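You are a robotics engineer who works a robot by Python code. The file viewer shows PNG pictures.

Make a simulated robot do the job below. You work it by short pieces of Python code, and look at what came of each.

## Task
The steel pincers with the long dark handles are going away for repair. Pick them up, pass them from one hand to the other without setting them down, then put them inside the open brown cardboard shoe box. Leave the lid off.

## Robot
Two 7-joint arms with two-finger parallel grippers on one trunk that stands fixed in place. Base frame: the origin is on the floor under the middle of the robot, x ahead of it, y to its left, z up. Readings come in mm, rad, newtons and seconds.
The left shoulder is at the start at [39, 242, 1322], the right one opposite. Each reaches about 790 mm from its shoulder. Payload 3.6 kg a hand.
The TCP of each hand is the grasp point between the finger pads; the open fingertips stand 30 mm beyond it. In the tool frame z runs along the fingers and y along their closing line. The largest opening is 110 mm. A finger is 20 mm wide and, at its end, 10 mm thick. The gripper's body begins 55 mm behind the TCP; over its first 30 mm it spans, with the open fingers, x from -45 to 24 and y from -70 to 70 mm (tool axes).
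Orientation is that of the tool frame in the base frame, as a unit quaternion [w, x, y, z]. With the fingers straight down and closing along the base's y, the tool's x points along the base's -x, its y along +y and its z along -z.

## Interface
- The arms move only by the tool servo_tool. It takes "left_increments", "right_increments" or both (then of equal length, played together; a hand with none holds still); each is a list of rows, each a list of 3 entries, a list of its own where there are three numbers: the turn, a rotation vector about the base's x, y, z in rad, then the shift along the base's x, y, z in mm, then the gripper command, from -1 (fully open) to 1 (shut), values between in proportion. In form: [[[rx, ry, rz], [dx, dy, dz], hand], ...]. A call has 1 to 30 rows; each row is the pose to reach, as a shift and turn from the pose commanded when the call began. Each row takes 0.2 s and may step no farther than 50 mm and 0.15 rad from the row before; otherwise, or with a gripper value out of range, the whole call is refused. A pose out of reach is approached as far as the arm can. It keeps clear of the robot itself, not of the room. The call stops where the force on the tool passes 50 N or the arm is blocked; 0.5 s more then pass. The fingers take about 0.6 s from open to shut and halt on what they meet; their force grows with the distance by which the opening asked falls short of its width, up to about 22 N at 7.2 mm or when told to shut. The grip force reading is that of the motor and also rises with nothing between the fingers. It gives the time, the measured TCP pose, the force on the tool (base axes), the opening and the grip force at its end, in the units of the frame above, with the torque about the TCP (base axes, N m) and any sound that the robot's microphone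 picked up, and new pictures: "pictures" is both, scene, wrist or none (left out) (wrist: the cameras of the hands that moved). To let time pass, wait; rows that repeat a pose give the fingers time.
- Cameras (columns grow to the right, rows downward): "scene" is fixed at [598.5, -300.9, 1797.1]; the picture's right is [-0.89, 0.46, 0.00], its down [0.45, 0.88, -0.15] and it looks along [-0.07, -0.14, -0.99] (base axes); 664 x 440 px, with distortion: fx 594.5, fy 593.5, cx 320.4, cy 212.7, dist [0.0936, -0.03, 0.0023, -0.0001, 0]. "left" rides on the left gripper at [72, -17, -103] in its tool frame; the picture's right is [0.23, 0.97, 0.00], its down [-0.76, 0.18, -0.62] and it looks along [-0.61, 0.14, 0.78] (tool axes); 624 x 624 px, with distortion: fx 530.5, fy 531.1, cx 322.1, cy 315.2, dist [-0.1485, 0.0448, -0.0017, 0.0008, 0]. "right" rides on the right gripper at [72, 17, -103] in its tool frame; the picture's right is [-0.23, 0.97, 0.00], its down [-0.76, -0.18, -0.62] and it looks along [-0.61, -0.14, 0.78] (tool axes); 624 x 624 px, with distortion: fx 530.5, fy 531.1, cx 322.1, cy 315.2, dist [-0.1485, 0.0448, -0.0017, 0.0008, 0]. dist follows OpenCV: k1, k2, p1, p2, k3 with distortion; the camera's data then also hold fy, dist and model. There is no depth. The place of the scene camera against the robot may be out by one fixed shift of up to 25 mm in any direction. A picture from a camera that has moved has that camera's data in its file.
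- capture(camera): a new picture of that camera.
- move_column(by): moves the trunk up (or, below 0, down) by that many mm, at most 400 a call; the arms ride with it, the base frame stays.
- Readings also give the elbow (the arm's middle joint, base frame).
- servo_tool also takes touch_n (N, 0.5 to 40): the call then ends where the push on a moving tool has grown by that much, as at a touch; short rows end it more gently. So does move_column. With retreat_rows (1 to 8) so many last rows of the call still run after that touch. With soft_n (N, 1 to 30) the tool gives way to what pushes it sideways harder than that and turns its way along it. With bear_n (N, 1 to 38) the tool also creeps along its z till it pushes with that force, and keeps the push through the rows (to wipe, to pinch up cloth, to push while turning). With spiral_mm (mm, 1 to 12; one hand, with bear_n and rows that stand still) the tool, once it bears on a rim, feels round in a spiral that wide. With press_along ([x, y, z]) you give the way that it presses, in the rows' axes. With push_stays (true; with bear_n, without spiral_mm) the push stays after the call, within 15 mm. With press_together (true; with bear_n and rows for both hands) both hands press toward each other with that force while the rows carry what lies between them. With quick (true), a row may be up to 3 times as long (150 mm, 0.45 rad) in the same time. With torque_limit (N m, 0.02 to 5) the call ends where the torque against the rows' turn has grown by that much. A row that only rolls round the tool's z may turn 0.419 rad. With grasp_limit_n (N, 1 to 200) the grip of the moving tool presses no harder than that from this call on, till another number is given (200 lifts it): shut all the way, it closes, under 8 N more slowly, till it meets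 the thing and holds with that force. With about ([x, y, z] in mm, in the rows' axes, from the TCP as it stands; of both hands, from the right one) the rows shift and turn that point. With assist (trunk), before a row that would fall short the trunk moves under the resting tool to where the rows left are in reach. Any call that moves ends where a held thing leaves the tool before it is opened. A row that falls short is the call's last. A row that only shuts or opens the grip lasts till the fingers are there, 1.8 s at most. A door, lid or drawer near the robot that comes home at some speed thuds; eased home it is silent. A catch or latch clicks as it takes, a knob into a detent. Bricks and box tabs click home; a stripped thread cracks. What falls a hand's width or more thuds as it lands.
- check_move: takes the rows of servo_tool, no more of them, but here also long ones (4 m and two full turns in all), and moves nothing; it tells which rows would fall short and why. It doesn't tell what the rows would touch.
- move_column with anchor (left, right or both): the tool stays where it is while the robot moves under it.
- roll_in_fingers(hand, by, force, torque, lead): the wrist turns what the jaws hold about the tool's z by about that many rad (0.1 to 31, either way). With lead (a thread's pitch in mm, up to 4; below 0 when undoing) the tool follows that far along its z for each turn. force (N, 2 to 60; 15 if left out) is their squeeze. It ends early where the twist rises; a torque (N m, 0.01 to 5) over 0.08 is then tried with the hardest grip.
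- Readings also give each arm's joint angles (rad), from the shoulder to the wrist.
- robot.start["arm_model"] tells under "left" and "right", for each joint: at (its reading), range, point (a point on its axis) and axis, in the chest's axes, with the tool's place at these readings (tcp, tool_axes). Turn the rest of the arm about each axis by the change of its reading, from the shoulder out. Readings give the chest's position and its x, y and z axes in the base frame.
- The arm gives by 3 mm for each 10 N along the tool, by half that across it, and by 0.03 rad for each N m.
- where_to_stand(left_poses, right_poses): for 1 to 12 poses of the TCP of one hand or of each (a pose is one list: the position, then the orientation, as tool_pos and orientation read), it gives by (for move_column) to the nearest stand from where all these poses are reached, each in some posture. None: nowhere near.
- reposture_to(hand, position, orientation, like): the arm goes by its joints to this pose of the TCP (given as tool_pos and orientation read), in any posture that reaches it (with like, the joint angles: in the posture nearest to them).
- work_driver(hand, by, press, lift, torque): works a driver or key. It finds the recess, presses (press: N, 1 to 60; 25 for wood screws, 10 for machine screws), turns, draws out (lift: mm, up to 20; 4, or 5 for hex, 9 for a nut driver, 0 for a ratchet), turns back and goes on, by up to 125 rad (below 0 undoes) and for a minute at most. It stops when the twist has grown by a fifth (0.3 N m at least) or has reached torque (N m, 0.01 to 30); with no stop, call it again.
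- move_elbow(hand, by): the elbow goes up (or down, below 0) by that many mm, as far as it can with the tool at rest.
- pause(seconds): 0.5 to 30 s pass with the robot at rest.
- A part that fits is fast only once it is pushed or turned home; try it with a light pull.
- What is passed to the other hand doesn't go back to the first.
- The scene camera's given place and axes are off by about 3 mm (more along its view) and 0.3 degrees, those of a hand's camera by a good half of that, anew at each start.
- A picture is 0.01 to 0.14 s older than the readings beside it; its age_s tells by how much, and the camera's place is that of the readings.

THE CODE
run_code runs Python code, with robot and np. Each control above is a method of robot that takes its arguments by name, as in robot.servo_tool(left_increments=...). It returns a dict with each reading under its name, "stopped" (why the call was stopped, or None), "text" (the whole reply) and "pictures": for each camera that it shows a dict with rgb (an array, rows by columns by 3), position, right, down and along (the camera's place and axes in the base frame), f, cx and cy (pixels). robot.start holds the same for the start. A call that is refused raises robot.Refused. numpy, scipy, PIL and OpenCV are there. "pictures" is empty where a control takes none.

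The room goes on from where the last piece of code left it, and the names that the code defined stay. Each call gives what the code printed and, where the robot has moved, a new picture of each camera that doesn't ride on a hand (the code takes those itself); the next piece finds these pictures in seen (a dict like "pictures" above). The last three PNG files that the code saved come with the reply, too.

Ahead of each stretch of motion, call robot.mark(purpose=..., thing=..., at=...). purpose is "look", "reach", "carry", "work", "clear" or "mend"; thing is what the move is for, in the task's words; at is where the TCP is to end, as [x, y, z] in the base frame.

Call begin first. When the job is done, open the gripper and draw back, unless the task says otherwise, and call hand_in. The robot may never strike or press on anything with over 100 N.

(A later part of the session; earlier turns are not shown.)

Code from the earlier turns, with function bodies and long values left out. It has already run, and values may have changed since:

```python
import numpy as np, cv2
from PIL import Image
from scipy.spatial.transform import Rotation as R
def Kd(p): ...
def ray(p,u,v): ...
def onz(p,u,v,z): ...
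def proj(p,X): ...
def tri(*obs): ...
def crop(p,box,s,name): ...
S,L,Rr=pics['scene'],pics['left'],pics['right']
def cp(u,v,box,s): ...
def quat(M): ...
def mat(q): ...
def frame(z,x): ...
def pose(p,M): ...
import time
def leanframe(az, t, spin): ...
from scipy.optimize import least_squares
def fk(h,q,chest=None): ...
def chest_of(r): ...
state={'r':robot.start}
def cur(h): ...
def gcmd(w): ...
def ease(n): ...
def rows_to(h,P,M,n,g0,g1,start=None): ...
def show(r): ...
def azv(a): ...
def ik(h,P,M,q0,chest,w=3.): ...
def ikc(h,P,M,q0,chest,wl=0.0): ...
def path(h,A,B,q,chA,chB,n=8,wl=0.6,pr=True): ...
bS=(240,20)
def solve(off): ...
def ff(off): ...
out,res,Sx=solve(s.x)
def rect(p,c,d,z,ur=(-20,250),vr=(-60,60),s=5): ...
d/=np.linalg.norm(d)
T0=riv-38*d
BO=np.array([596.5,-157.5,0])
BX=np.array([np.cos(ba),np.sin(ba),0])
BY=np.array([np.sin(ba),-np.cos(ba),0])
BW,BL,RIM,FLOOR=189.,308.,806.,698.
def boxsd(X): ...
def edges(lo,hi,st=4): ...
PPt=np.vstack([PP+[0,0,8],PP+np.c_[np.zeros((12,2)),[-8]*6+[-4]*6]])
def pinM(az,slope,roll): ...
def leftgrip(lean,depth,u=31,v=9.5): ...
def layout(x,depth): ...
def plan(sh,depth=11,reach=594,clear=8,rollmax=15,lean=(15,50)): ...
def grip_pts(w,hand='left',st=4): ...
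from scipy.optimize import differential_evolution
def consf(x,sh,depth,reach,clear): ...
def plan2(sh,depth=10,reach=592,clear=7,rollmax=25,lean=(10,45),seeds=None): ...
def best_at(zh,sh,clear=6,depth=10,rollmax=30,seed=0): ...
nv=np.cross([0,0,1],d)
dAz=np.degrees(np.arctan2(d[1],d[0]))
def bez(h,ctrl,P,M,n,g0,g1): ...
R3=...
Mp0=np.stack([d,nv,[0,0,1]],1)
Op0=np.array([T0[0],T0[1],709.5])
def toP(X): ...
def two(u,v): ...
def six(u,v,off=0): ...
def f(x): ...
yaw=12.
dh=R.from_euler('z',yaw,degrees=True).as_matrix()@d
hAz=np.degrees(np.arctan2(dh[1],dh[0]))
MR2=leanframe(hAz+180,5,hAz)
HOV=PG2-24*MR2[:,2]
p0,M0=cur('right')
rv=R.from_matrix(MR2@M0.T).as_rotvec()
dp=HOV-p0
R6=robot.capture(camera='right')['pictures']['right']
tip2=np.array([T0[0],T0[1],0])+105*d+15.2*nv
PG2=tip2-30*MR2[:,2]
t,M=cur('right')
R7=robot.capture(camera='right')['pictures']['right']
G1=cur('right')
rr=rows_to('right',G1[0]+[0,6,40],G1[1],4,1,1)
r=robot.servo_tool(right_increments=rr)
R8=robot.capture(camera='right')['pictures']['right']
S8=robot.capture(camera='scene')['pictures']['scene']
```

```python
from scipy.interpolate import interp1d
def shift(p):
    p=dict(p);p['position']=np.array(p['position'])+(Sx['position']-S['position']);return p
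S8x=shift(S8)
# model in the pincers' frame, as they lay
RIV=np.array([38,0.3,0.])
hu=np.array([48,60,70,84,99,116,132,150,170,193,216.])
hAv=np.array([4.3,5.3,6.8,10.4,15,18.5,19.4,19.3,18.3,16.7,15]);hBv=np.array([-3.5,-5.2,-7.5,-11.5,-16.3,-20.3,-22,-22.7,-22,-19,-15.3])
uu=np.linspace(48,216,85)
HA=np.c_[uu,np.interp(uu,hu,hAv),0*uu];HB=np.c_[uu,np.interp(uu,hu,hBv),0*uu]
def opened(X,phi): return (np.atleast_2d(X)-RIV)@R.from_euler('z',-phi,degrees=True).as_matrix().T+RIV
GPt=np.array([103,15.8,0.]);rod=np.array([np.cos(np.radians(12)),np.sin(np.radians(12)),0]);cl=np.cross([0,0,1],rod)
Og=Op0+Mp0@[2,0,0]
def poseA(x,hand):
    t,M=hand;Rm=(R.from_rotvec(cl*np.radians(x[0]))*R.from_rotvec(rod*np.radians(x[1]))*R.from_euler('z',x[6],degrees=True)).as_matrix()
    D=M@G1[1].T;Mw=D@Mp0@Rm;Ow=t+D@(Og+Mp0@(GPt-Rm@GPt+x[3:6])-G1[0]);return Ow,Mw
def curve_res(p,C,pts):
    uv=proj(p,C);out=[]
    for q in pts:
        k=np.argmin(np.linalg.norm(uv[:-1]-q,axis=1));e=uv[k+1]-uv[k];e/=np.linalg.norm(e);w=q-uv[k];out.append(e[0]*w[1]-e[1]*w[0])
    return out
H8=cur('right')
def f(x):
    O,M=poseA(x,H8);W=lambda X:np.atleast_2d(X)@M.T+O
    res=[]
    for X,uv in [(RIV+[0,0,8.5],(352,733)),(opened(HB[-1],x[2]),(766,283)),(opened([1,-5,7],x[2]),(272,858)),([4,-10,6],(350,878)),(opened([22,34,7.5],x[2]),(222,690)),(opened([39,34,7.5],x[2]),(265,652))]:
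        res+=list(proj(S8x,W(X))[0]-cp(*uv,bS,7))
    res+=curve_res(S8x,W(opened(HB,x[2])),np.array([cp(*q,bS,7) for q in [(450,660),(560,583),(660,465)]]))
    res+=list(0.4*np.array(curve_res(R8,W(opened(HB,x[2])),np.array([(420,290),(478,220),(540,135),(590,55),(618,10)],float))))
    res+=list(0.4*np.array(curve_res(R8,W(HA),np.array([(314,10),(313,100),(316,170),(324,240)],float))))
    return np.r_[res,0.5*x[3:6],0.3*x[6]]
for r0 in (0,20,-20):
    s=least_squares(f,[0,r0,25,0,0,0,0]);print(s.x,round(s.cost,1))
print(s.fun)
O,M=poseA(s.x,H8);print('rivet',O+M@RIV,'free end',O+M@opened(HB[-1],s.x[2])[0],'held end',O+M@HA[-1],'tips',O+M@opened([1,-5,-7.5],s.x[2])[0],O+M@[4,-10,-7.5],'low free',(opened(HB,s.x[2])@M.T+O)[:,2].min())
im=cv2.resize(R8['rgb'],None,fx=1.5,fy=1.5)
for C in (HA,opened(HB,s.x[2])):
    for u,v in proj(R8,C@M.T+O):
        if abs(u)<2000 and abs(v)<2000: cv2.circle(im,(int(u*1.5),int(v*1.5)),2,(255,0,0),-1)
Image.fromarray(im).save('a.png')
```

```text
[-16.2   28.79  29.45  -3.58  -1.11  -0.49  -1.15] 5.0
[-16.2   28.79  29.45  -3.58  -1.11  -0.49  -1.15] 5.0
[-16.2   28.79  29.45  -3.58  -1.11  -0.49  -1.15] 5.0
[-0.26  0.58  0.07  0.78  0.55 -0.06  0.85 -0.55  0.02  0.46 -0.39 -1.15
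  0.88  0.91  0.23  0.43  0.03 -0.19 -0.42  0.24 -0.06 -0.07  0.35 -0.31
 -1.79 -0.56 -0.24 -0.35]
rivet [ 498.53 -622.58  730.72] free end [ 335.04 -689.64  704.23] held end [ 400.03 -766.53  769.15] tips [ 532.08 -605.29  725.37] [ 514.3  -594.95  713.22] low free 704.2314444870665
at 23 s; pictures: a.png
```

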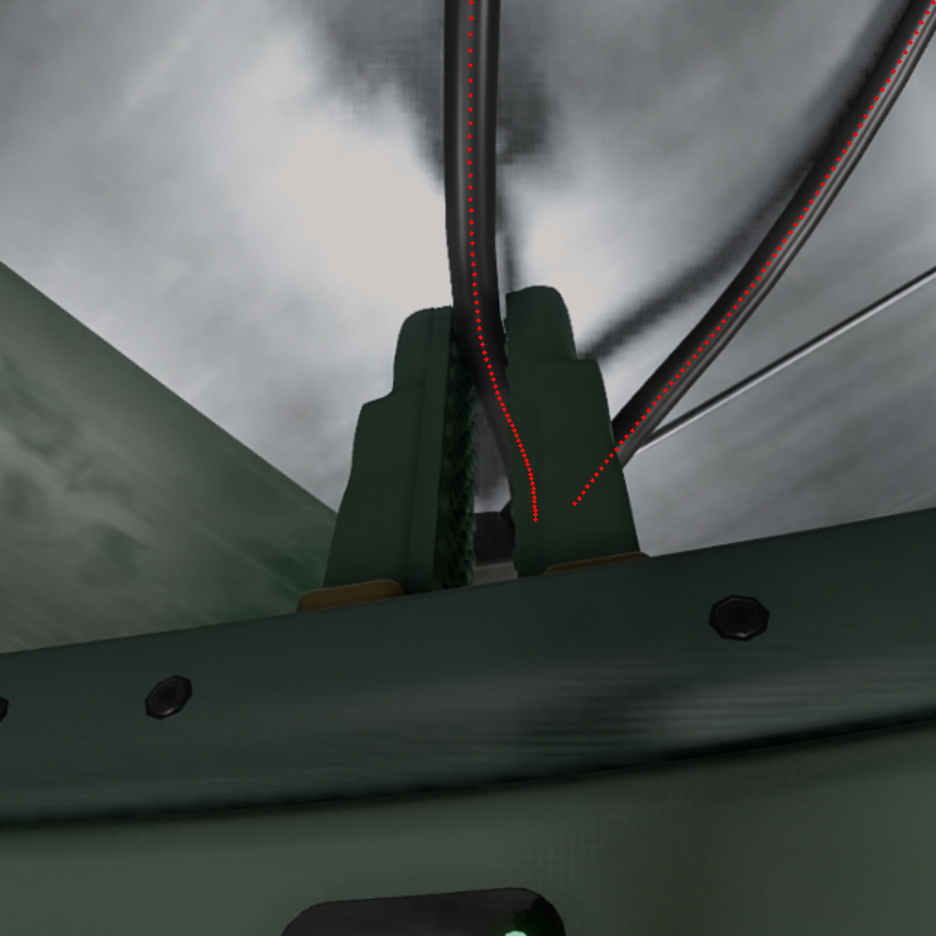

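```python
bAz=dAz-14.5;db=azv(bAz)
MRB=leanframe(bAz+180,10,bAz)
rivw=np.array([498.5,-624.5,0])
tipB=rivw+24*db;tipB[2]=731
HOVB=tipB-30*MRB[:,2]
robot.mark(purpose='mend',thing='steel pincers',at=HOVB.tolist())
rr=rows_to('right',cur('right')[0]+[0,-3,-40],cur('right')[1],6,1,1)
rr+=[[rr[-1][0],rr[-1][1],gcmd(22)]]*2
r=robot.servo_tool(right_increments=rr);show(r)
p0,M0=cur('right')
rv=R.from_matrix(MRB@M0.T).as_rotvec();dp=HOVB-p0
rr=[]
for s,sz,w in [(0,.45,22),(.08,.85,22),(.3,1.05,28),(.6,1.1,36),(.87,1.05,44),(1,1,46)]:
    rr.append([(rv*s).tolist(),[dp[0]*s,dp[1]*s,dp[2]*sz],gcmd(w)])
print(rv,dp)
if r['stopped'] is None and r['right_width']>18:
    r=robot.servo_tool(right_increments=rr);show(r)
R9=robot.capture(camera='right')['pictures']['right']
S9=shift(robot.capture(camera='scene')['pictures']['scene'])
Image.fromarray(R9['rgb']).resize((1248,1248),Image.BICUBIC).save('a.png')
TB=rivw-38*db
Image.fromarray(np.vstack([rect(R9,TB,db,717.5,ur=(-10,130),vr=(-45,45),s=8),rect(R9,TB,db,709,ur=(-10,130),vr=(-45,45),s=8)])).save('b.png')
```

```text
time_s: 24.9
left_tool_pos: [451.2, -39.3, 944.0]
left_orientation: [0.303, 0.494, 0.814, -0.036]
left_force: [0.3, 0.0, -0.2]
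left_mean force: [0.26, -0.07, 0.22]
left_wrist_torque: [0.02, 0.0, -0.01]
left_width: 80.0
left_finger_force: 0.0
left_joint angles: [2.204, 0.195, -1.108, 2.185, 2.136, -2.14, 1.606]
left_elbow: [477.4, 276.6, 1006.4]
right_tool_pos: [466.7, -687.5, 731.6]
right_orientation: [0.033, -0.524, 0.851, 0.021]
right_force: [-0.1, 1.0, 0.0]
right_mean force: [0.01, 0.2, -0.13]
right_wrist_torque: [0.0, 0.0, 0.01]
right_width: 21.6
right_finger_force: 0.0
right_joint angles: [0.983, 1.517, -0.508, 1.103, 2.213, -1.911, -0.927]
right_elbow: [211.6, -552.3, 922.7]
right joints allow a turn about the tool's z of: [3.84, -2.094]
trunk travel left (down, up): [-58.0, 705.0]
chest position: [156.5, 0.6, 945.8]
chest axes: [[0.9003, 0.0001, -0.4353], [0.0, 1.0, 0.0003], [0.4353, -0.0003, 0.9003]]
[ 0.07 -0.06 -0.46] [ 8.37 45.55 28.94]
time_s: 26.9
left_tool_pos: [451.1, -39.3, 944.0]
left_orientation: [0.303, 0.494, 0.814, -0.036]
left_force: [0.6, 0.2, -0.3]
left_wrist_torque: [-0.01, -0.03, 0.05]
left_width: 80.0
left_finger_force: 0.0
left_joint angles: [2.196, 0.197, -1.11, 2.187, 2.129, -2.138, 1.604]
left_elbow: [476.5, 274.9, 1006.3]
right_tool_pos: [473.5, -643.2, 760.1]
right_orientation: [0.084, -0.311, 0.946, 0.03]
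right_force: [0.1, -0.6, -0.6]
right_wrist_torque: [-0.04, -0.02, 0.01]
right_width: 46.1
right_finger_force: 0.1
right_joint angles: [1.012, 1.703, -0.686, 1.365, 2.347, -1.648, -0.452]
right_elbow: [180.1, -555.4, 970.5]
right joints allow a turn about the tool's z of: [3.84, -2.618]
trunk travel left (down, up): [-58.0, 705.0]
chest position: [155.5, 0.3, 947.3]
chest axes: [[0.9016, 0.0001, -0.4327], [0.0, 1.0, 0.0002], [0.4327, -0.0002, 0.9016]]
at 27 s; pictures: scene, a.png, b.png
```

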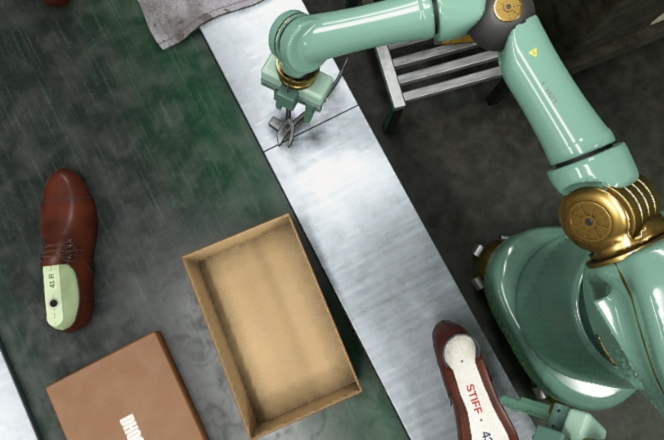

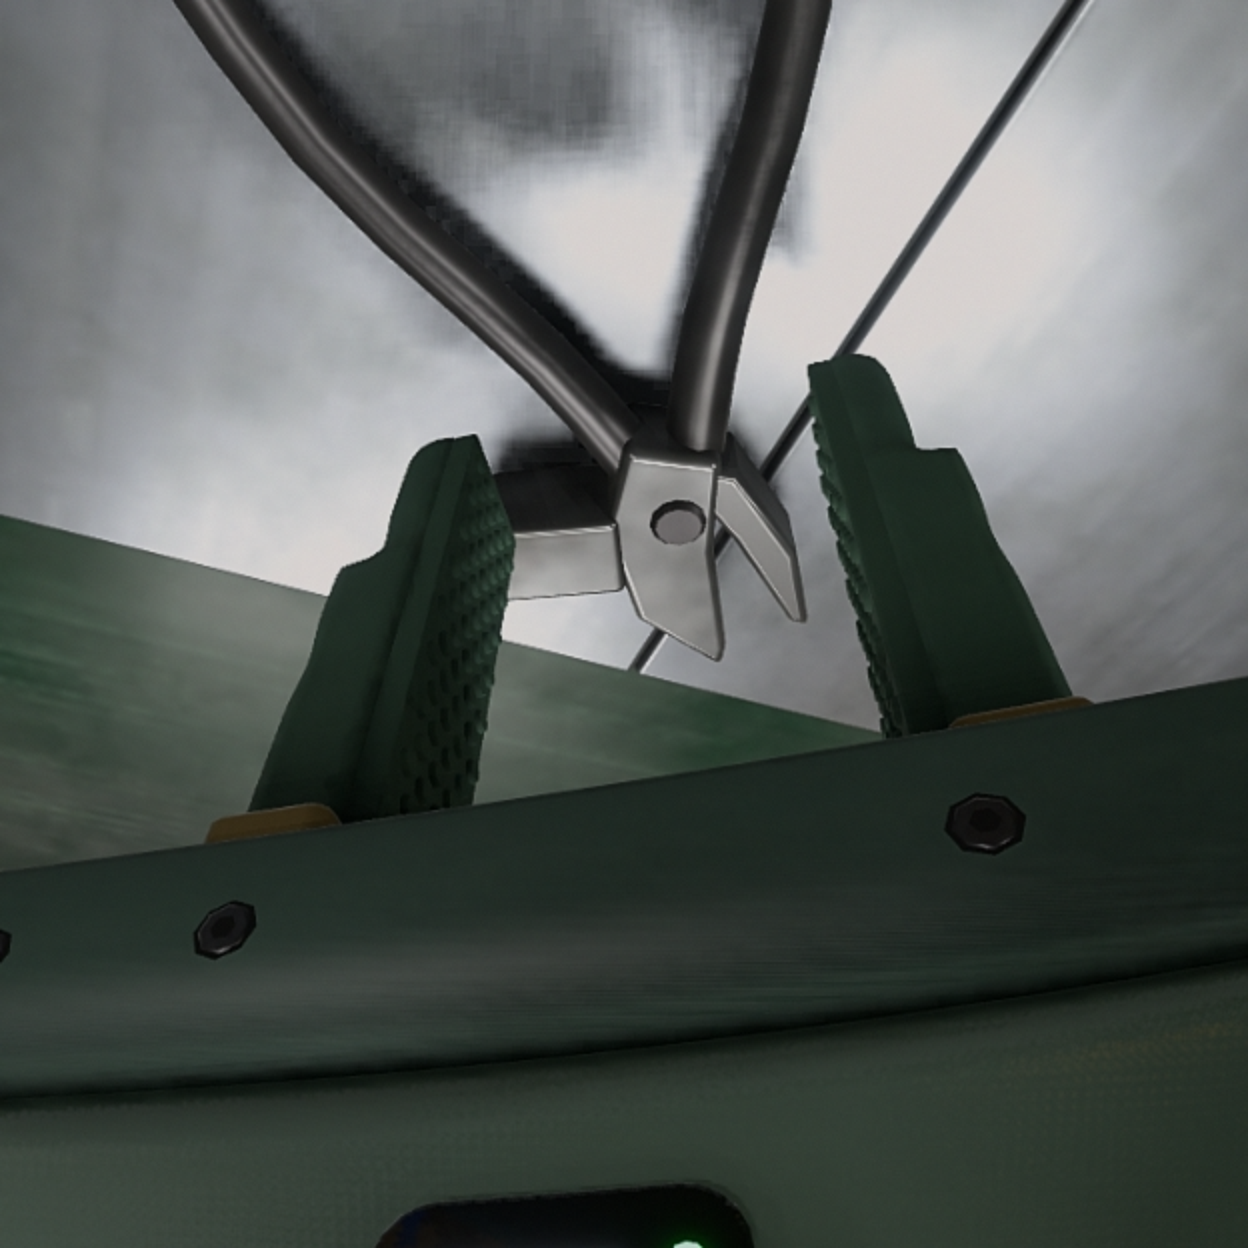

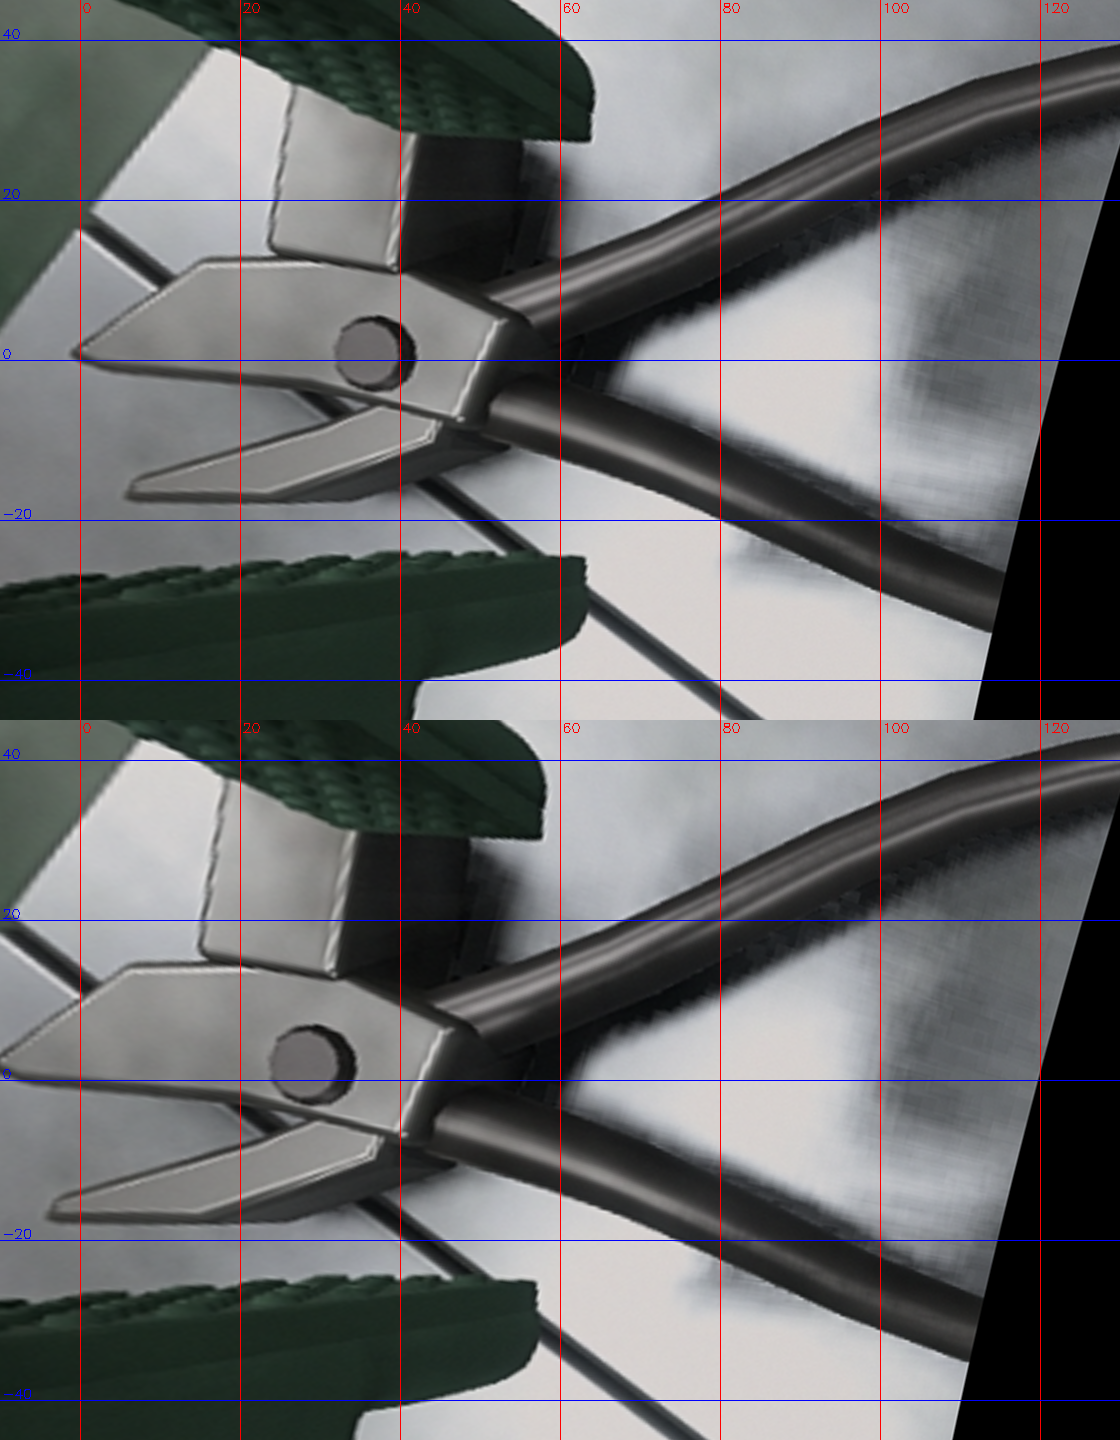

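```python
nb=np.cross([0,0,1],db);rivB=TB+37.3*db+0.7*nb
cAz=bAz+2;dc=azv(cAz);nc=np.cross([0,0,1],dc)
MRC=leanframe(0,0,cAz)
tipC=rivB+19*dc;tipC[2]=702.5
PGC=tipC-30*MRC[:,2]
robot.mark(purpose='reach',thing='steel pincers',at=(PGC-5*dc).tolist())
p0,M0=cur('right');rv=R.from_matrix(MRC@M0.T).as_rotvec();dp=PGC-p0;print(rv,dp)
rr=[[(rv*s).tolist(),[dp[0]*s,dp[1]*s,dp[2]*sz],gcmd(44)] for s,sz in [(.5,.15),(1,.4),(1,.75),(1,1)]]
r=robot.servo_tool(right_increments=rr,touch_n=4);show(r)
t,M=cur('right');e=t+30*M[:,2]-rivB;print(e@dc,e@nc,e[2])
R10=robot.capture(camera='right')['pictures']['right']
Image.fromarray(R10['rgb']).resize((1248,1248),Image.BICUBIC).save('a.png')
TC=rivB-38*dc
Image.fromarray(np.vstack([rect(R10,TC,dc,717.5,ur=(-10,130),vr=(-45,45),s=8),rect(R10,TC,dc,709,ur=(-10,130),vr=(-45,45),s=8)])).save('b.png')
if r['stopped'] is None and e[2]<705:
    fw=e@dc-14;sd=-(e@nc)
    rr=[[[0,0,0],(-dc*fw*s+nc*sd*min(1,2*s)).tolist(),g] for s,g in [(0,gcmd(35)),(.4,gcmd(28)),(1,gcmd(25)),(1,gcmd(25)),(1,1.0),(1,1.0)]]
    r=robot.servo_tool(right_increments=rr);show(r)
    t,M=cur('right');e=t+30*M[:,2]-rivB;print(e@dc,e@nc,e[2])
    R11=robot.capture(camera='right')['pictures']['right']
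    Image.fromarray(R11['rgb']).resize((1248,1248),Image.BICUBIC).save('a.png')
    Image.fromarray(np.vstack([rect(R11,TC,dc,717.5,ur=(-10,130),vr=(-45,45),s=8),rect(R11,TC,dc,709,ur=(-10,130),vr=(-45,45),s=8)])).save('b.png')
```

```text
[-0.11  0.14  0.04] [ 11.15   6.68 -27.6 ]
time_s: 28.7
left_tool_pos: [451.2, -39.3, 944.0]
left_orientation: [0.303, 0.494, 0.814, -0.036]
left_force: [-0.4, -0.3, -0.1]
left_wrist_torque: [-0.02, 0.01, 0.02]
left_width: 80.0
left_finger_force: 0.0
left_joint angles: [2.196, 0.197, -1.11, 2.187, 2.129, -2.138, 1.604]
left_elbow: [476.5, 274.9, 1006.3]
right_tool_pos: [486.1, -635.8, 731.0]
right_orientation: [0.003, -0.333, 0.943, -0.002]
right_force: [0.0, 0.0, -0.2]
right_wrist_torque: [0.0, 0.0, -0.03]
right_width: 44.3
right_finger_force: 0.0
right_joint angles: [0.991, 1.546, -0.567, 1.37, 2.145, -1.862, -0.274]
right_elbow: [207.1, -553.4, 930.5]
right joints allow a turn about the tool's z of: [3.142, -2.618]
trunk travel left (down, up): [-58.0, 705.0]
chest position: [155.6, 0.3, 947.3]
chest axes: [[0.9015, 0.0001, -0.4327], [0.0, 1.0, 0.0002], [0.4327, -0.0002, 0.9015]]
17.28691549833091 0.5204457691647847 701.0007798822378
time_s: 30.4
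left_tool_pos: [451.2, -39.2, 944.0]
left_orientation: [0.303, 0.493, 0.814, -0.035]
left_force: [-0.5, -0.1, 0.0]
left_mean force: [-0.01, -0.17, 0.04]
left_wrist_torque: [-0.03, 0.02, 0.0]
left_width: 80.0
left_finger_force: 0.0
left_joint angles: [2.196, 0.197, -1.11, 2.187, 2.129, -2.138, 1.604]
left_elbow: [478.3, 276.0, 1007.5]
right_tool_pos: [487.7, -633.3, 733.1]
right_orientation: [0.001, -0.332, 0.943, -0.002]
right_force: [0.6, -0.2, -0.5]
right_mean force: [-0.16, -0.75, 0.15]
right_wrist_torque: [-0.01, 0.02, 0.01]
right_width: 24.4
right_finger_force: 21.2
right_joint angles: [1.0, 1.532, -0.56, 1.374, 2.142, -1.887, -0.25]
right_elbow: [208.5, -554.5, 926.8]
right joints allow a turn about the tool's z of: [3.142, -3.142]
trunk travel left (down, up): [-58.0, 705.0]
chest position: [155.6, 0.2, 947.3]
chest axes: [[0.9015, 0.0003, -0.4328], [-0.0002, 1.0, 0.0003], [0.4328, -0.0002, 0.9015]]
14.588877211582755 -0.47071119530372135 703.1003001566818
at 30 s; pictures: scene, a.png, b.png
```

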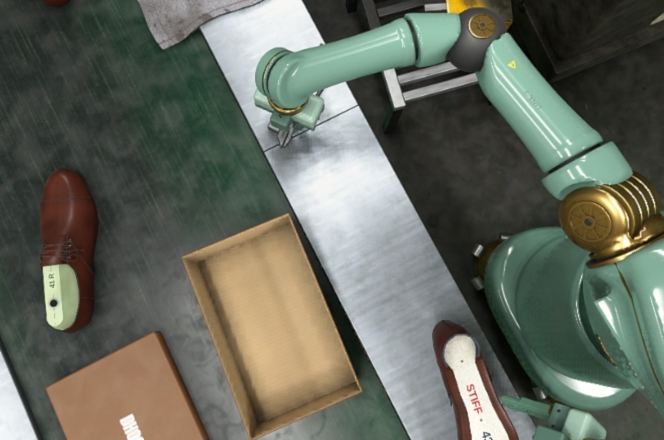

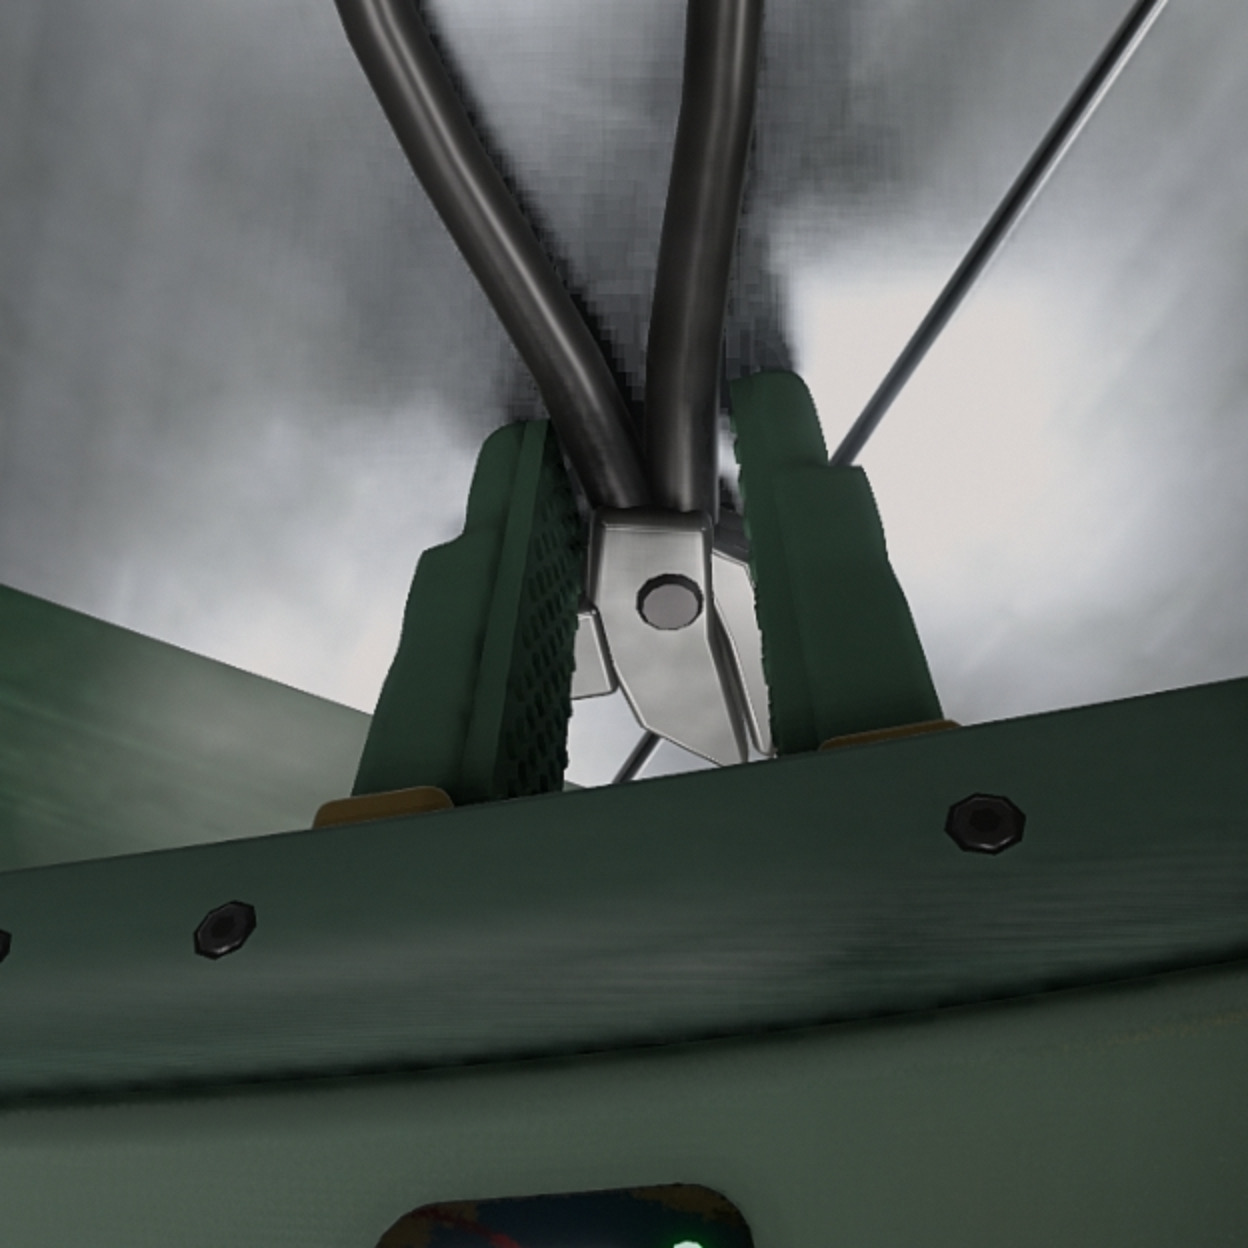

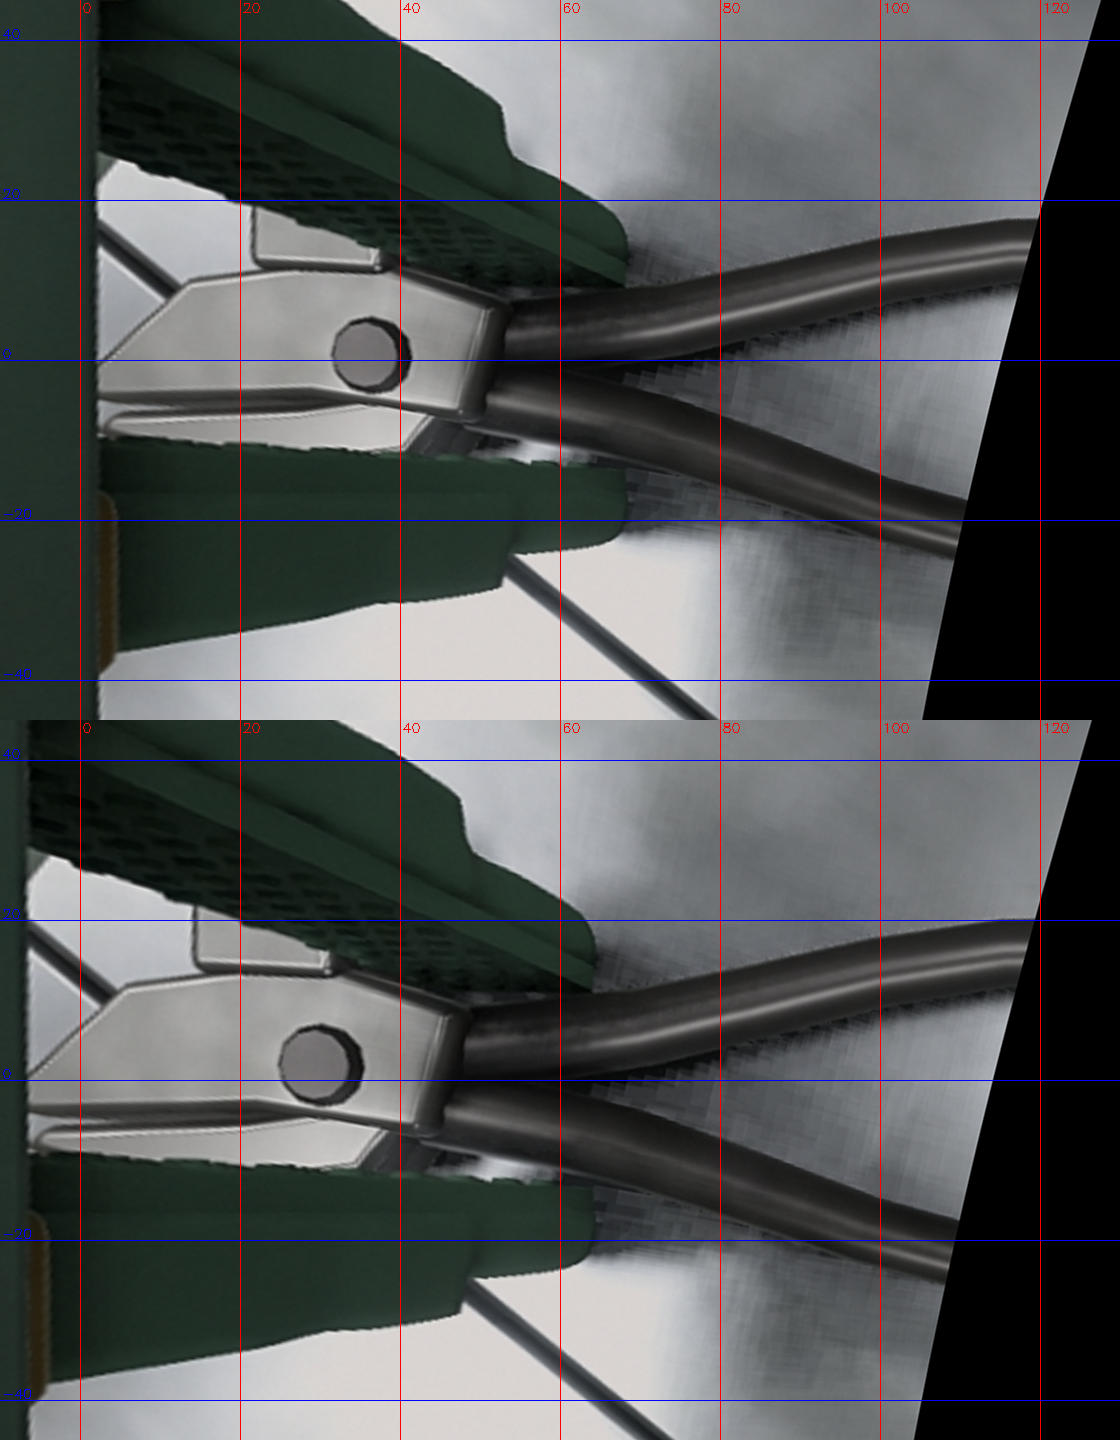

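```python
G2=cur('right')
robot.mark(purpose='carry',thing='steel pincers',at=[520,-380,890])
rr=rows_to('right',G2[0]+[2,8,42],G2[1],4,1,1)
r=robot.servo_tool(right_increments=rr);show(r)
R12=robot.capture(camera='right')['pictures']['right']
Image.fromarray(np.hstack([R11['rgb'],R12['rgb']])).save('a.png')
S12=shift(robot.capture(camera='scene')['pictures']['scene'])
crop(S12,(240,20,370,170),7,'b.png')
```

```text
time_s: 31.5
left_tool_pos: [451.3, -39.5, 944.0]
left_orientation: [0.303, 0.494, 0.814, -0.036]
left_force: [0.2, 0.5, 0.1]
left_wrist_torque: [0.01, 0.03, -0.01]
left_width: 80.0
left_finger_force: 0.1
left_joint angles: [2.196, 0.197, -1.11, 2.187, 2.129, -2.138, 1.604]
left_elbow: [478.3, 276.0, 1007.5]
right_tool_pos: [492.8, -626.2, 774.1]
right_orientation: [0.002, -0.332, 0.943, -0.002]
right_force: [-0.1, -0.5, -3.8]
right_wrist_torque: [0.01, -0.05, -0.02]
right_width: 24.0
right_finger_force: 20.2
right_joint angles: [1.091, 1.517, -0.503, 1.393, 2.217, -2.098, -0.115]
right_elbow: [213.2, -553.3, 929.2]
right joints allow a turn about the tool's z of: [3.142, -3.316]
trunk travel left (down, up): [-58.0, 705.0]
chest position: [155.7, 0.1, 947.2]
chest axes: [[0.9014, 0.0002, -0.4329], [0.0, 1.0, 0.0005], [0.4329, -0.0005, 0.9014]]
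at 32 s; pictures: scene, a.png, b.png
```

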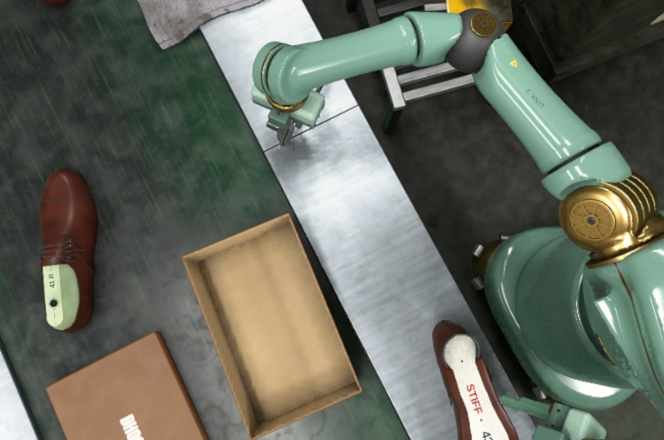

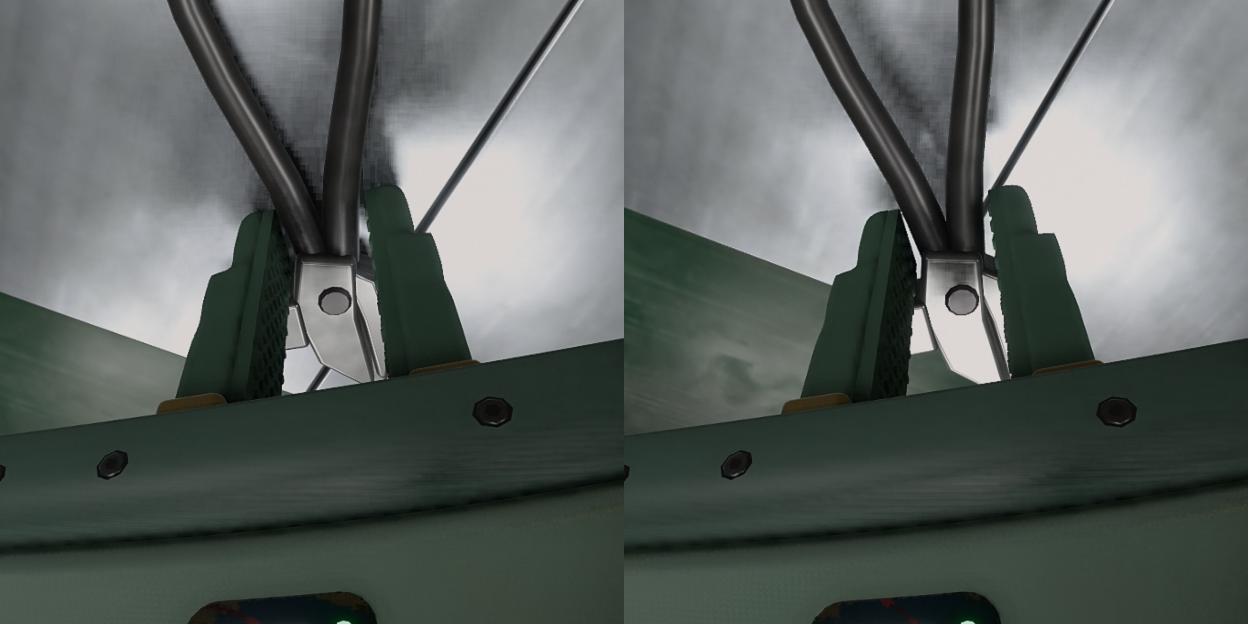

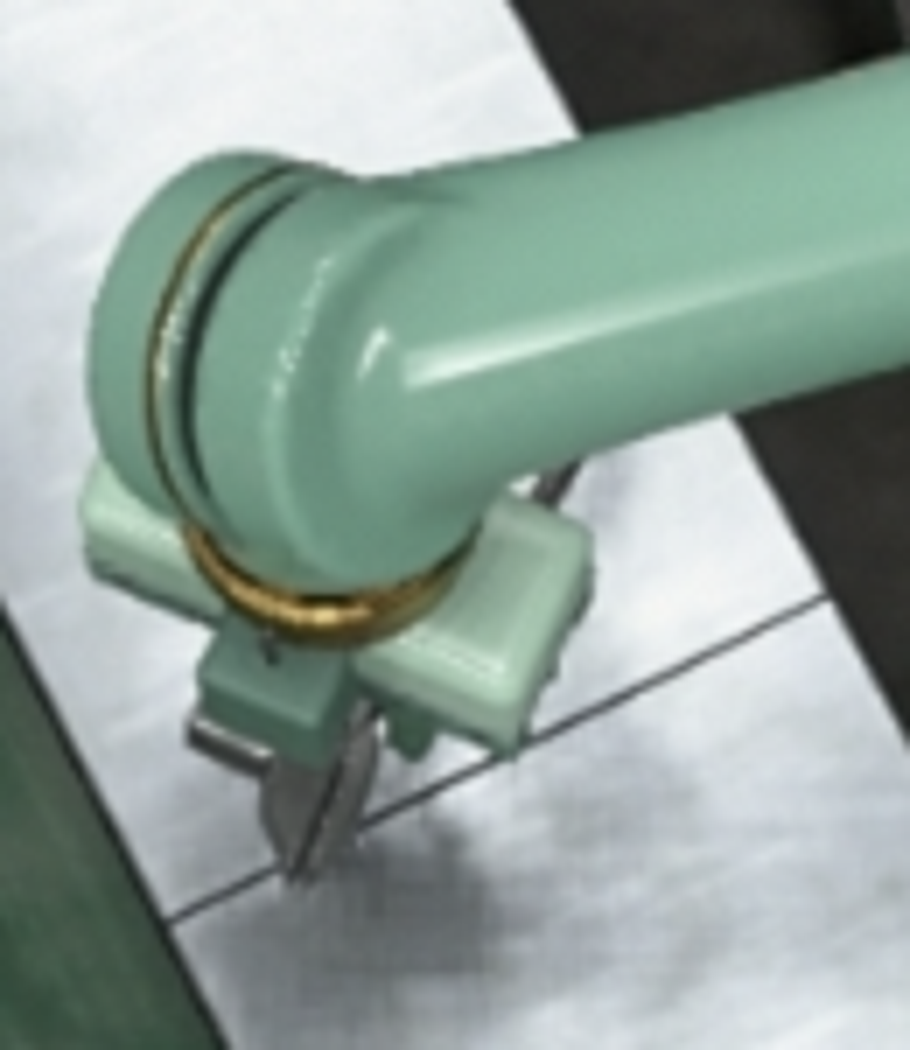

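```python
def grip_pts(w,hand='left',st=4):
    s=-1 if hand=='left' else 1
    P=[edges((-24,-60,-110),(24,60,-55),st),edges((-47,-17,-95),(-24,17,-55),st),edges((55,s*17-22,-135),(100,s*17+22,-90),st),edges((24,s*17-22,-135),(60,s*17+22,-105),st),edges((-38,-38,-190),(38,38,-110),st)]
    for g in (1,-1):
        P+=[edges((-10,g*w/2,8),(10,g*(w/2+10),30),st),edges((-11,g*w/2,-55),(11,g*(w/2+17),8),st)]
    return np.vstack(P)
GP=grip_pts(26,st=4)
def gripF(lam,uc,depth=24):
    l=np.radians(lam);z=np.array([np.sin(l),np.cos(l),0]);M=frame(z,[-1,0,0]);return np.array([uc,0,0])-z*(30-depth),M
def placeM(az,up,roll):
    dd=azv(az);M=np.stack([dd,[0,0,-1],np.cross(dd,[0,0,-1])],1)
    return R.from_rotvec(dd*np.radians(roll)).as_matrix()@M@R.from_euler('z',-up,degrees=True).as_matrix()
def layF(y,lam,uc,gap=0):
    Mp=placeM(*y[2:5]);o=np.array([y[0],y[1],0])-Mp@[uc,0,0]
    o[2]+=FLOOR+gap-(PPt@Mp.T+o)[:,2].min()
    t,M=gripF(lam,uc);return o,Mp,o+Mp@t,Mp@M
def evalF(y,lam,uc,sh,gap=0):
    o,Mp,t,M=layF(y,lam,uc,gap);X=PPt@Mp.T+o;a=(X-BO)@BX;b=(X-BO)@BY;G=GP@M.T+t
    return np.linalg.norm(t-190*M[:,2]-sh),boxsd(G).min(),min(a.min()-3,BW-3-a.max(),b.min()-3,BL-3-b.max()),G[:,2].min()-FLOOR,(o+Mp@[62,4,0])[2]-FLOOR
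for sh,name in (([173,242,939],'now'),([205,242,877],'low')):
  for lam,uc in ((10,86),(18,91),(27,96)):
    def f(y):
        rch,cl,pm,fl,com=evalF(y,lam,uc,np.array(sh))
        return rch+10*max(0,10-cl)+10*max(0,12-pm)+10*max(0,3-fl)+0.5*abs(y[3])+0.1*y[4]
    s=differential_evolution(f,[(640,740),(-290,-200),(-105,-55),(-5,20),(0,40)],seed=1,maxiter=40,popsize=12,polish=False)
    o,Mp,t,M=layF(s.x,lam,uc);print(name,lam,s.x,np.array(evalF(s.x,lam,uc,np.array(sh))),t,M[:,2])
```

```text
now 10 [ 640.85 -265.33  -87.06   15.56   39.47] [557.51  -1.13  15.05   8.96  35.68] [ 637.28 -262.92  745.8 ] [ 0.59 -0.4  -0.7 ]
now 18 [ 640.3  -267.98  -83.34   19.75   37.7 ] [543.46  -1.3   13.49  14.74  37.93] [ 636.99 -264.67  750.41] [ 0.55 -0.55 -0.63]
now 27 [ 641.98 -273.24  -75.21   18.26   39.83] [539.72  -1.16  13.8   14.56  36.63] [ 638.27 -269.81  748.97] [ 0.62 -0.57 -0.54]
low 10 [ 701.13 -289.35  -78.71    3.5    20.98] [654.09  10.12  25.1    5.99  33.1 ] [ 698.8  -288.39  741.64] [ 0.39 -0.16 -0.91]
low 18 [ 640.93 -267.67  -83.02   18.78   39.34] [518.28  -1.35  12.81  13.07  37.  ] [ 637.47 -264.47  748.87] [ 0.58 -0.53 -0.62]
low 27 [ 641.56 -271.48  -78.17   19.72   37.09] [510.38  -1.49  12.1   17.46  38.12] [ 638.24 -267.71  751.55] [ 0.55 -0.63 -0.55]
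at 32 s; pictures: none, as the robot has not moved
```

```python
NB=None
def parts(w,st=4):
    body=[edges((-24,-60,-110),(24,60,-55),st),edges((-47,-17,-95),(-24,17,-55),st)]
    for g in (1,-1):
        body+=[edges((-10,g*w/2,8),(10,g*(w/2+10),30),st),edges((-11,g*w/2,-55),(11,g*(w/2+17),8),st)]
    rest=[edges((55,-39,-135),(100,5,-90),st),edges((24,-39,-135),(60,5,-105),st),edges((-38,-38,-190),(38,38,-110),st)]
    return np.vstack(body),np.vstack(rest)
GB,GR=parts(26)
def clearance(t,M):
    X=GB@M.T+t;a=(X-BO)@BX;b=(X-BO)@BY
    ins=np.minimum(np.minimum(a-3,BW-3-a),np.minimum(b-3,BL-3-b));up=X[:,2]-RIM
    c=np.where((ins>0)&(up>0),np.hypot(ins,up),np.maximum(ins,up))
    return min(c.min(),boxsd(GR@M.T+t).min())
def evalF(y,lam,uc,sh,gap=0):
    o,Mp,t,M=layF(y,lam,uc,gap);X=PPt@Mp.T+o;a=(X-BO)@BX;b=(X-BO)@BY
    return np.linalg.norm(t-190*M[:,2]-sh),clearance(t,M),min(a.min()-3,BW-3-a.max(),b.min()-3,BL-3-b.max()),(GB@M.T+t)[:,2].min()-FLOOR,(o+Mp@[62,4,0])[2]-FLOOR
for sh,name in (([173,242,939],'now'),([205,242,877],'low')):
  for lam,uc in ((10,86),(18,91),(27,96)):
    def f(y):
        rch,cl,pm,fl,com=evalF(y,lam,uc,np.array(sh))
        return rch+20*max(0,9-cl)+10*max(0,12-pm)+10*max(0,3-fl)+0.5*abs(y[3])+0.1*y[4]
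    s=differential_evolution(f,[(660,760),(-300,-200),(-105,-55),(-5,25),(0,45)],seed=1,maxiter=50,popsize=14,polish=False)
    o,Mp,t,M=layF(s.x,lam,uc);print(name,lam,s.x,np.array(evalF(s.x,lam,uc,np.array(sh))),t,M[:,2])
```

```text
now 10 [ 711.89 -297.39  -84.12    5.94   31.19] [661.74   9.16  27.37   4.73  33.21] [ 708.75 -296.06  741.67] [ 0.52 -0.22 -0.82]
now 18 [ 703.91 -299.28  -77.7     1.24   20.02] [670.79   9.46  19.34   3.82  31.73] [ 701.6  -297.76  739.4 ] [ 0.39 -0.25 -0.89]
now 27 [ 709.25 -276.99  -84.61   19.18   41.63] [587.93  -1.2   12.03  14.4   36.32] [ 706.1  -272.94  748.6 ] [ 0.53 -0.68 -0.52]
low 10 [ 721.37 -299.23  -82.04    8.04   39.09] [633.05   9.08  16.23   3.5   32.44] [ 717.55 -297.89  740.55] [ 0.64 -0.22 -0.74]
low 18 [ 704.08 -299.94  -79.24    1.01   21.92] [647.1    9.12  21.75   2.99  31.47] [ 701.63 -298.42  738.92] [ 0.41 -0.25 -0.88]
low 27 [ 703.96 -280.08  -73.79   23.91   26.93] [561.86  -1.2   18.53  27.24  42.53] [ 701.01 -276.09  759.45] [ 0.49 -0.67 -0.56]
at 32 s; pictures: none, as the robot has not moved
```

```python
def gripF(lam,uc,depth=24):
    l=np.radians(lam);z=np.array([np.sin(l),np.cos(l),0]);M=frame(z,[1,0,0]);return np.array([uc,0,0])-z*(30-depth),M
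sol={}
for sh,name in (([173,242,939],'now'),([205,242,877],'low')):
  for lam,uc in ((10,86),(18,91),(27,96)):
    def f(y):
        rch,cl,pm,fl,com=evalF(y,lam,uc,np.array(sh))
        return rch+40*max(0,8-cl)+10*max(0,12-pm)+10*max(0,3-fl)+0.5*abs(y[3])+0.1*y[4]
    s=differential_evolution(f,[(660,760),(-300,-200),(-105,-55),(-5,25),(0,45)],seed=1,maxiter=50,popsize=14,polish=False)
    sol[name,lam]=s.x
    o,Mp,t,M=layF(s.x,lam,uc);print(name,lam,s.x,np.array(evalF(s.x,lam,uc,np.array(sh))),t,M[:,2])
```

```text
now 10 [ 710.19 -266.77  -84.33   22.01   29.12] [609.98   9.08  12.79  18.78  41.29] [ 707.41 -263.85  754.83] [ 0.46 -0.49 -0.74]
now 18 [ 715.38 -275.17  -78.     21.22   31.36] [605.4    8.07  15.58  19.31  40.41] [ 712.22 -271.96  754.52] [ 0.53 -0.53 -0.66]
now 27 [ 710.44 -277.03  -75.7    15.51   25.41] [605.07   8.05  13.05  18.94  39.2 ] [ 707.6  -273.57  752.89] [ 0.47 -0.58 -0.67]
low 10 [ 706.46 -270.86  -87.38   23.54   29.34] [583.54   8.27  18.15  19.85  41.82] [ 703.86 -267.66  755.73] [ 0.43 -0.53 -0.73]
low 18 [ 717.31 -271.92  -73.87   22.98   30.71] [576.63   8.38  13.17  21.2   41.26] [ 714.   -268.78  756.06] [ 0.55 -0.52 -0.65]
low 27 [ 708.35 -279.44  -74.96   18.23   21.26] [579.25   8.3   16.65  23.87  41.12] [ 705.77 -275.73  756.51] [ 0.43 -0.62 -0.66]
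at 32 s; pictures: none, as the robot has not moved
```

```python
LAM,UC=25,96
chN=chest_of(state['r'])
qR0=np.array(state['r']['right_joint angles']);qL0=np.array(state['r']['left_joint angles'])
tRp=np.array([53.5,0,23.5]);MRp=frame([0,0,-1],[1,0,0])   # right tool in the pincers' frame
def hand_poses(pos,az,pitch,roll):
    Mp=pinM(az,pitch,roll);o=np.array(pos,float)-Mp@[UC,0,0];t,M=gripF(LAM,UC)
    return (o+Mp@tRp,Mp@MRp),(o+Mp@t,Mp@M),(o,Mp)
def rot_long(M1,M0,sign):
    rv=R.from_matrix(M1@M0.T).as_rotvec();a=np.linalg.norm(rv)
    if sign*(rv@M0[:,2])<0: rv=rv/a*(a-2*np.pi)
    return rv
def pathrv(h,A,P1,rv,q,ch,n=8,wl=0.6):
    worst=0
    for s in np.arange(1,n+1)/n:
        q,e=ikc(h,A[0]+(P1-A[0])*s,R.from_rotvec(rv*s).as_matrix()@A[1],q,ch,wl);worst=max(worst,e)
    return q,worst
t0=time.time()
for pos in ([500,-380,860],[530,-420,850],[500,-400,830]):
  for az in (-135,-110):
    for pitch,roll in ((0,0),(15,0),(15,-10)):
        Rp,Lp,_=hand_poses(pos,az,pitch,roll)
        qr,er=pathrv('right',cur('right'),Rp[0],R.from_matrix(Rp[1]@cur('right')[1].T).as_rotvec(),qR0,chN,n=4)
        rv=rot_long(Lp[1],cur('left')[1],1)
        ql,el=pathrv('left',cur('left'),Lp[0],rv,qL0,chN,n=7)
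        pts=fk('left',ql,chN)[2]
        print(pos,az,pitch,roll,'R',qr[4:],round(er,1),'| L',ql,round(el,1),round(np.linalg.norm(rv),2),pts[3].round(),pts[5].round())
print(time.time()-t0)
```

```text
[500, -380, 860] -135 0 0 R [ 2.77 -2.54  1.01] 0.0 | L [ 1.79 -0.4  -1.63  1.29 -0.13 -0.55 -2.94] 31.8 4.35 [442.  93. 874.] [ 433. -196.  860.]
[500, -380, 860] -135 15 0 R [ 2.61 -2.35  0.83] 0.0 | L [ 2.02 -0.4  -1.77  1.33  0.06 -0.59 -3.  ] 39.7 4.6 [449.  94. 934.] [ 434. -190.  880.]
[500, -380, 860] -135 15 -10 R [ 2.76 -2.37  0.76] 0.0 | L [ 2.17 -0.4  -1.81  1.37  0.35 -0.59 -3.  ] 18.3 4.61 [447.  94. 975.] [ 432. -186.  905.]
[500, -380, 860] -110 0 0 R [ 2.81 -2.56  0.66] 0.0 | L [ 1.64 -0.4  -1.57  1.44 -0.01 -1.08 -2.97] 63.6 4.2 [430.  93. 838.] [ 384. -192.  856.]
[500, -380, 860] -110 15 0 R [ 2.75 -2.39  0.45] 0.0 | L [ 1.89 -0.4  -1.68  1.47  0.25 -1.15 -3.  ] 67.2 4.43 [446.  94. 899.] [ 385. -188.  876.]
[500, -380, 860] -110 15 -10 R [ 2.86 -2.28  0.26] 0.1 | L [ 1.97 -0.4  -1.65  1.48  0.51 -1.17 -3.  ] 53.8 4.41 [449.  93. 924.] [ 387. -189.  904.]
[530, -420, 850] -135 0 0 R [ 2.68 -2.56  0.84] 0.0 | L [ 1.74 -0.4  -1.59  1.17 -0.22 -0.36 -3.  ] 39.9 4.35 [439.  93. 864.] [ 466. -194.  851.]
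[530, -420, 850] -135 15 0 R [ 2.53 -2.35  0.65] 0.0 | L [ 1.92 -0.4  -1.73  1.19 -0.17 -0.4  -3.  ] 44.5 4.6 [447.  94. 907.] [ 469. -192.  864.]
[530, -420, 850] -135 15 -10 R [ 2.71 -2.4   0.61] 0.0 | L [ 2.06 -0.4  -1.8   1.23  0.13 -0.43 -3.  ] 53.9 4.61 [450.  94. 943.] [ 465. -189.  884.]
[530, -420, 850] -110 0 0 R [ 2.72 -2.58  0.48] 0.0 | L [ 1.67 -0.4  -1.57  1.31 -0.07 -0.86 -2.98] 73.3 4.2 [432.  93. 844.] [ 421. -196.  848.]
[530, -420, 850] -110 15 0 R [ 2.69 -2.42  0.29] 0.0 | L [ 1.87 -0.4  -1.7   1.34  0.11 -0.92 -3.  ] 78.2 4.43 [446.  94. 894.] [ 421. -193.  862.]
[530, -420, 850] -110 15 -10 R [ 2.86 -2.43  0.22] 0.0 | L [ 1.96 -0.4  -1.69  1.36  0.38 -0.96 -3.  ] 84.3 4.41 [449.  94. 918.] [ 420. -193.  888.]
[500, -400, 830] -135 0 0 R [ 2.67 -2.52  0.93] 0.0 | L [ 1.66 -0.4  -1.6   1.24 -0.25 -0.46 -3.  ] 32.1 4.35 [431.  93. 841.] [ 437. -196.  830.]
[500, -400, 830] -135 15 0 R [ 2.49 -2.24  0.67] 0.0 | L [ 1.88 -0.4  -1.76  1.28 -0.12 -0.53 -3.  ] 44.5 4.6 [446.  94. 896.] [ 439. -191.  846.]
[500, -400, 830] -135 15 -10 R [ 2.66 -2.3   0.63] 0.0 | L [ 2.03 -0.4  -1.81  1.33  0.19 -0.56 -3.  ] 36.2 4.61 [450.  94. 935.] [ 436. -188.  870.]
[500, -400, 830] -110 0 0 R [ 2.71 -2.54  0.57] 0.0 | L [ 1.54 -0.4  -1.58  1.38 -0.14 -0.97 -3.  ] 69.4 4.2 [418.  93. 812.] [ 388. -194.  825.]
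[500, -400, 830] -110 15 0 R [ 2.64 -2.31  0.3 ] 0.0 | L [ 1.78 -0.4  -1.71  1.42  0.1  -1.06 -3.  ] 73.3 4.43 [440.  94. 870.] [ 391. -190.  842.]
[500, -400, 830] -110 15 -10 R [ 2.84 -2.44  0.34] 0.0 | L [ 1.86 -0.4  -1.68  1.44  0.36 -1.09 -3.  ] 69.9 4.41 [445.  94. 893.] [ 392. -190.  869.]
24.714947938919067
at 32 s; pictures: none, as the robot has not moved
```

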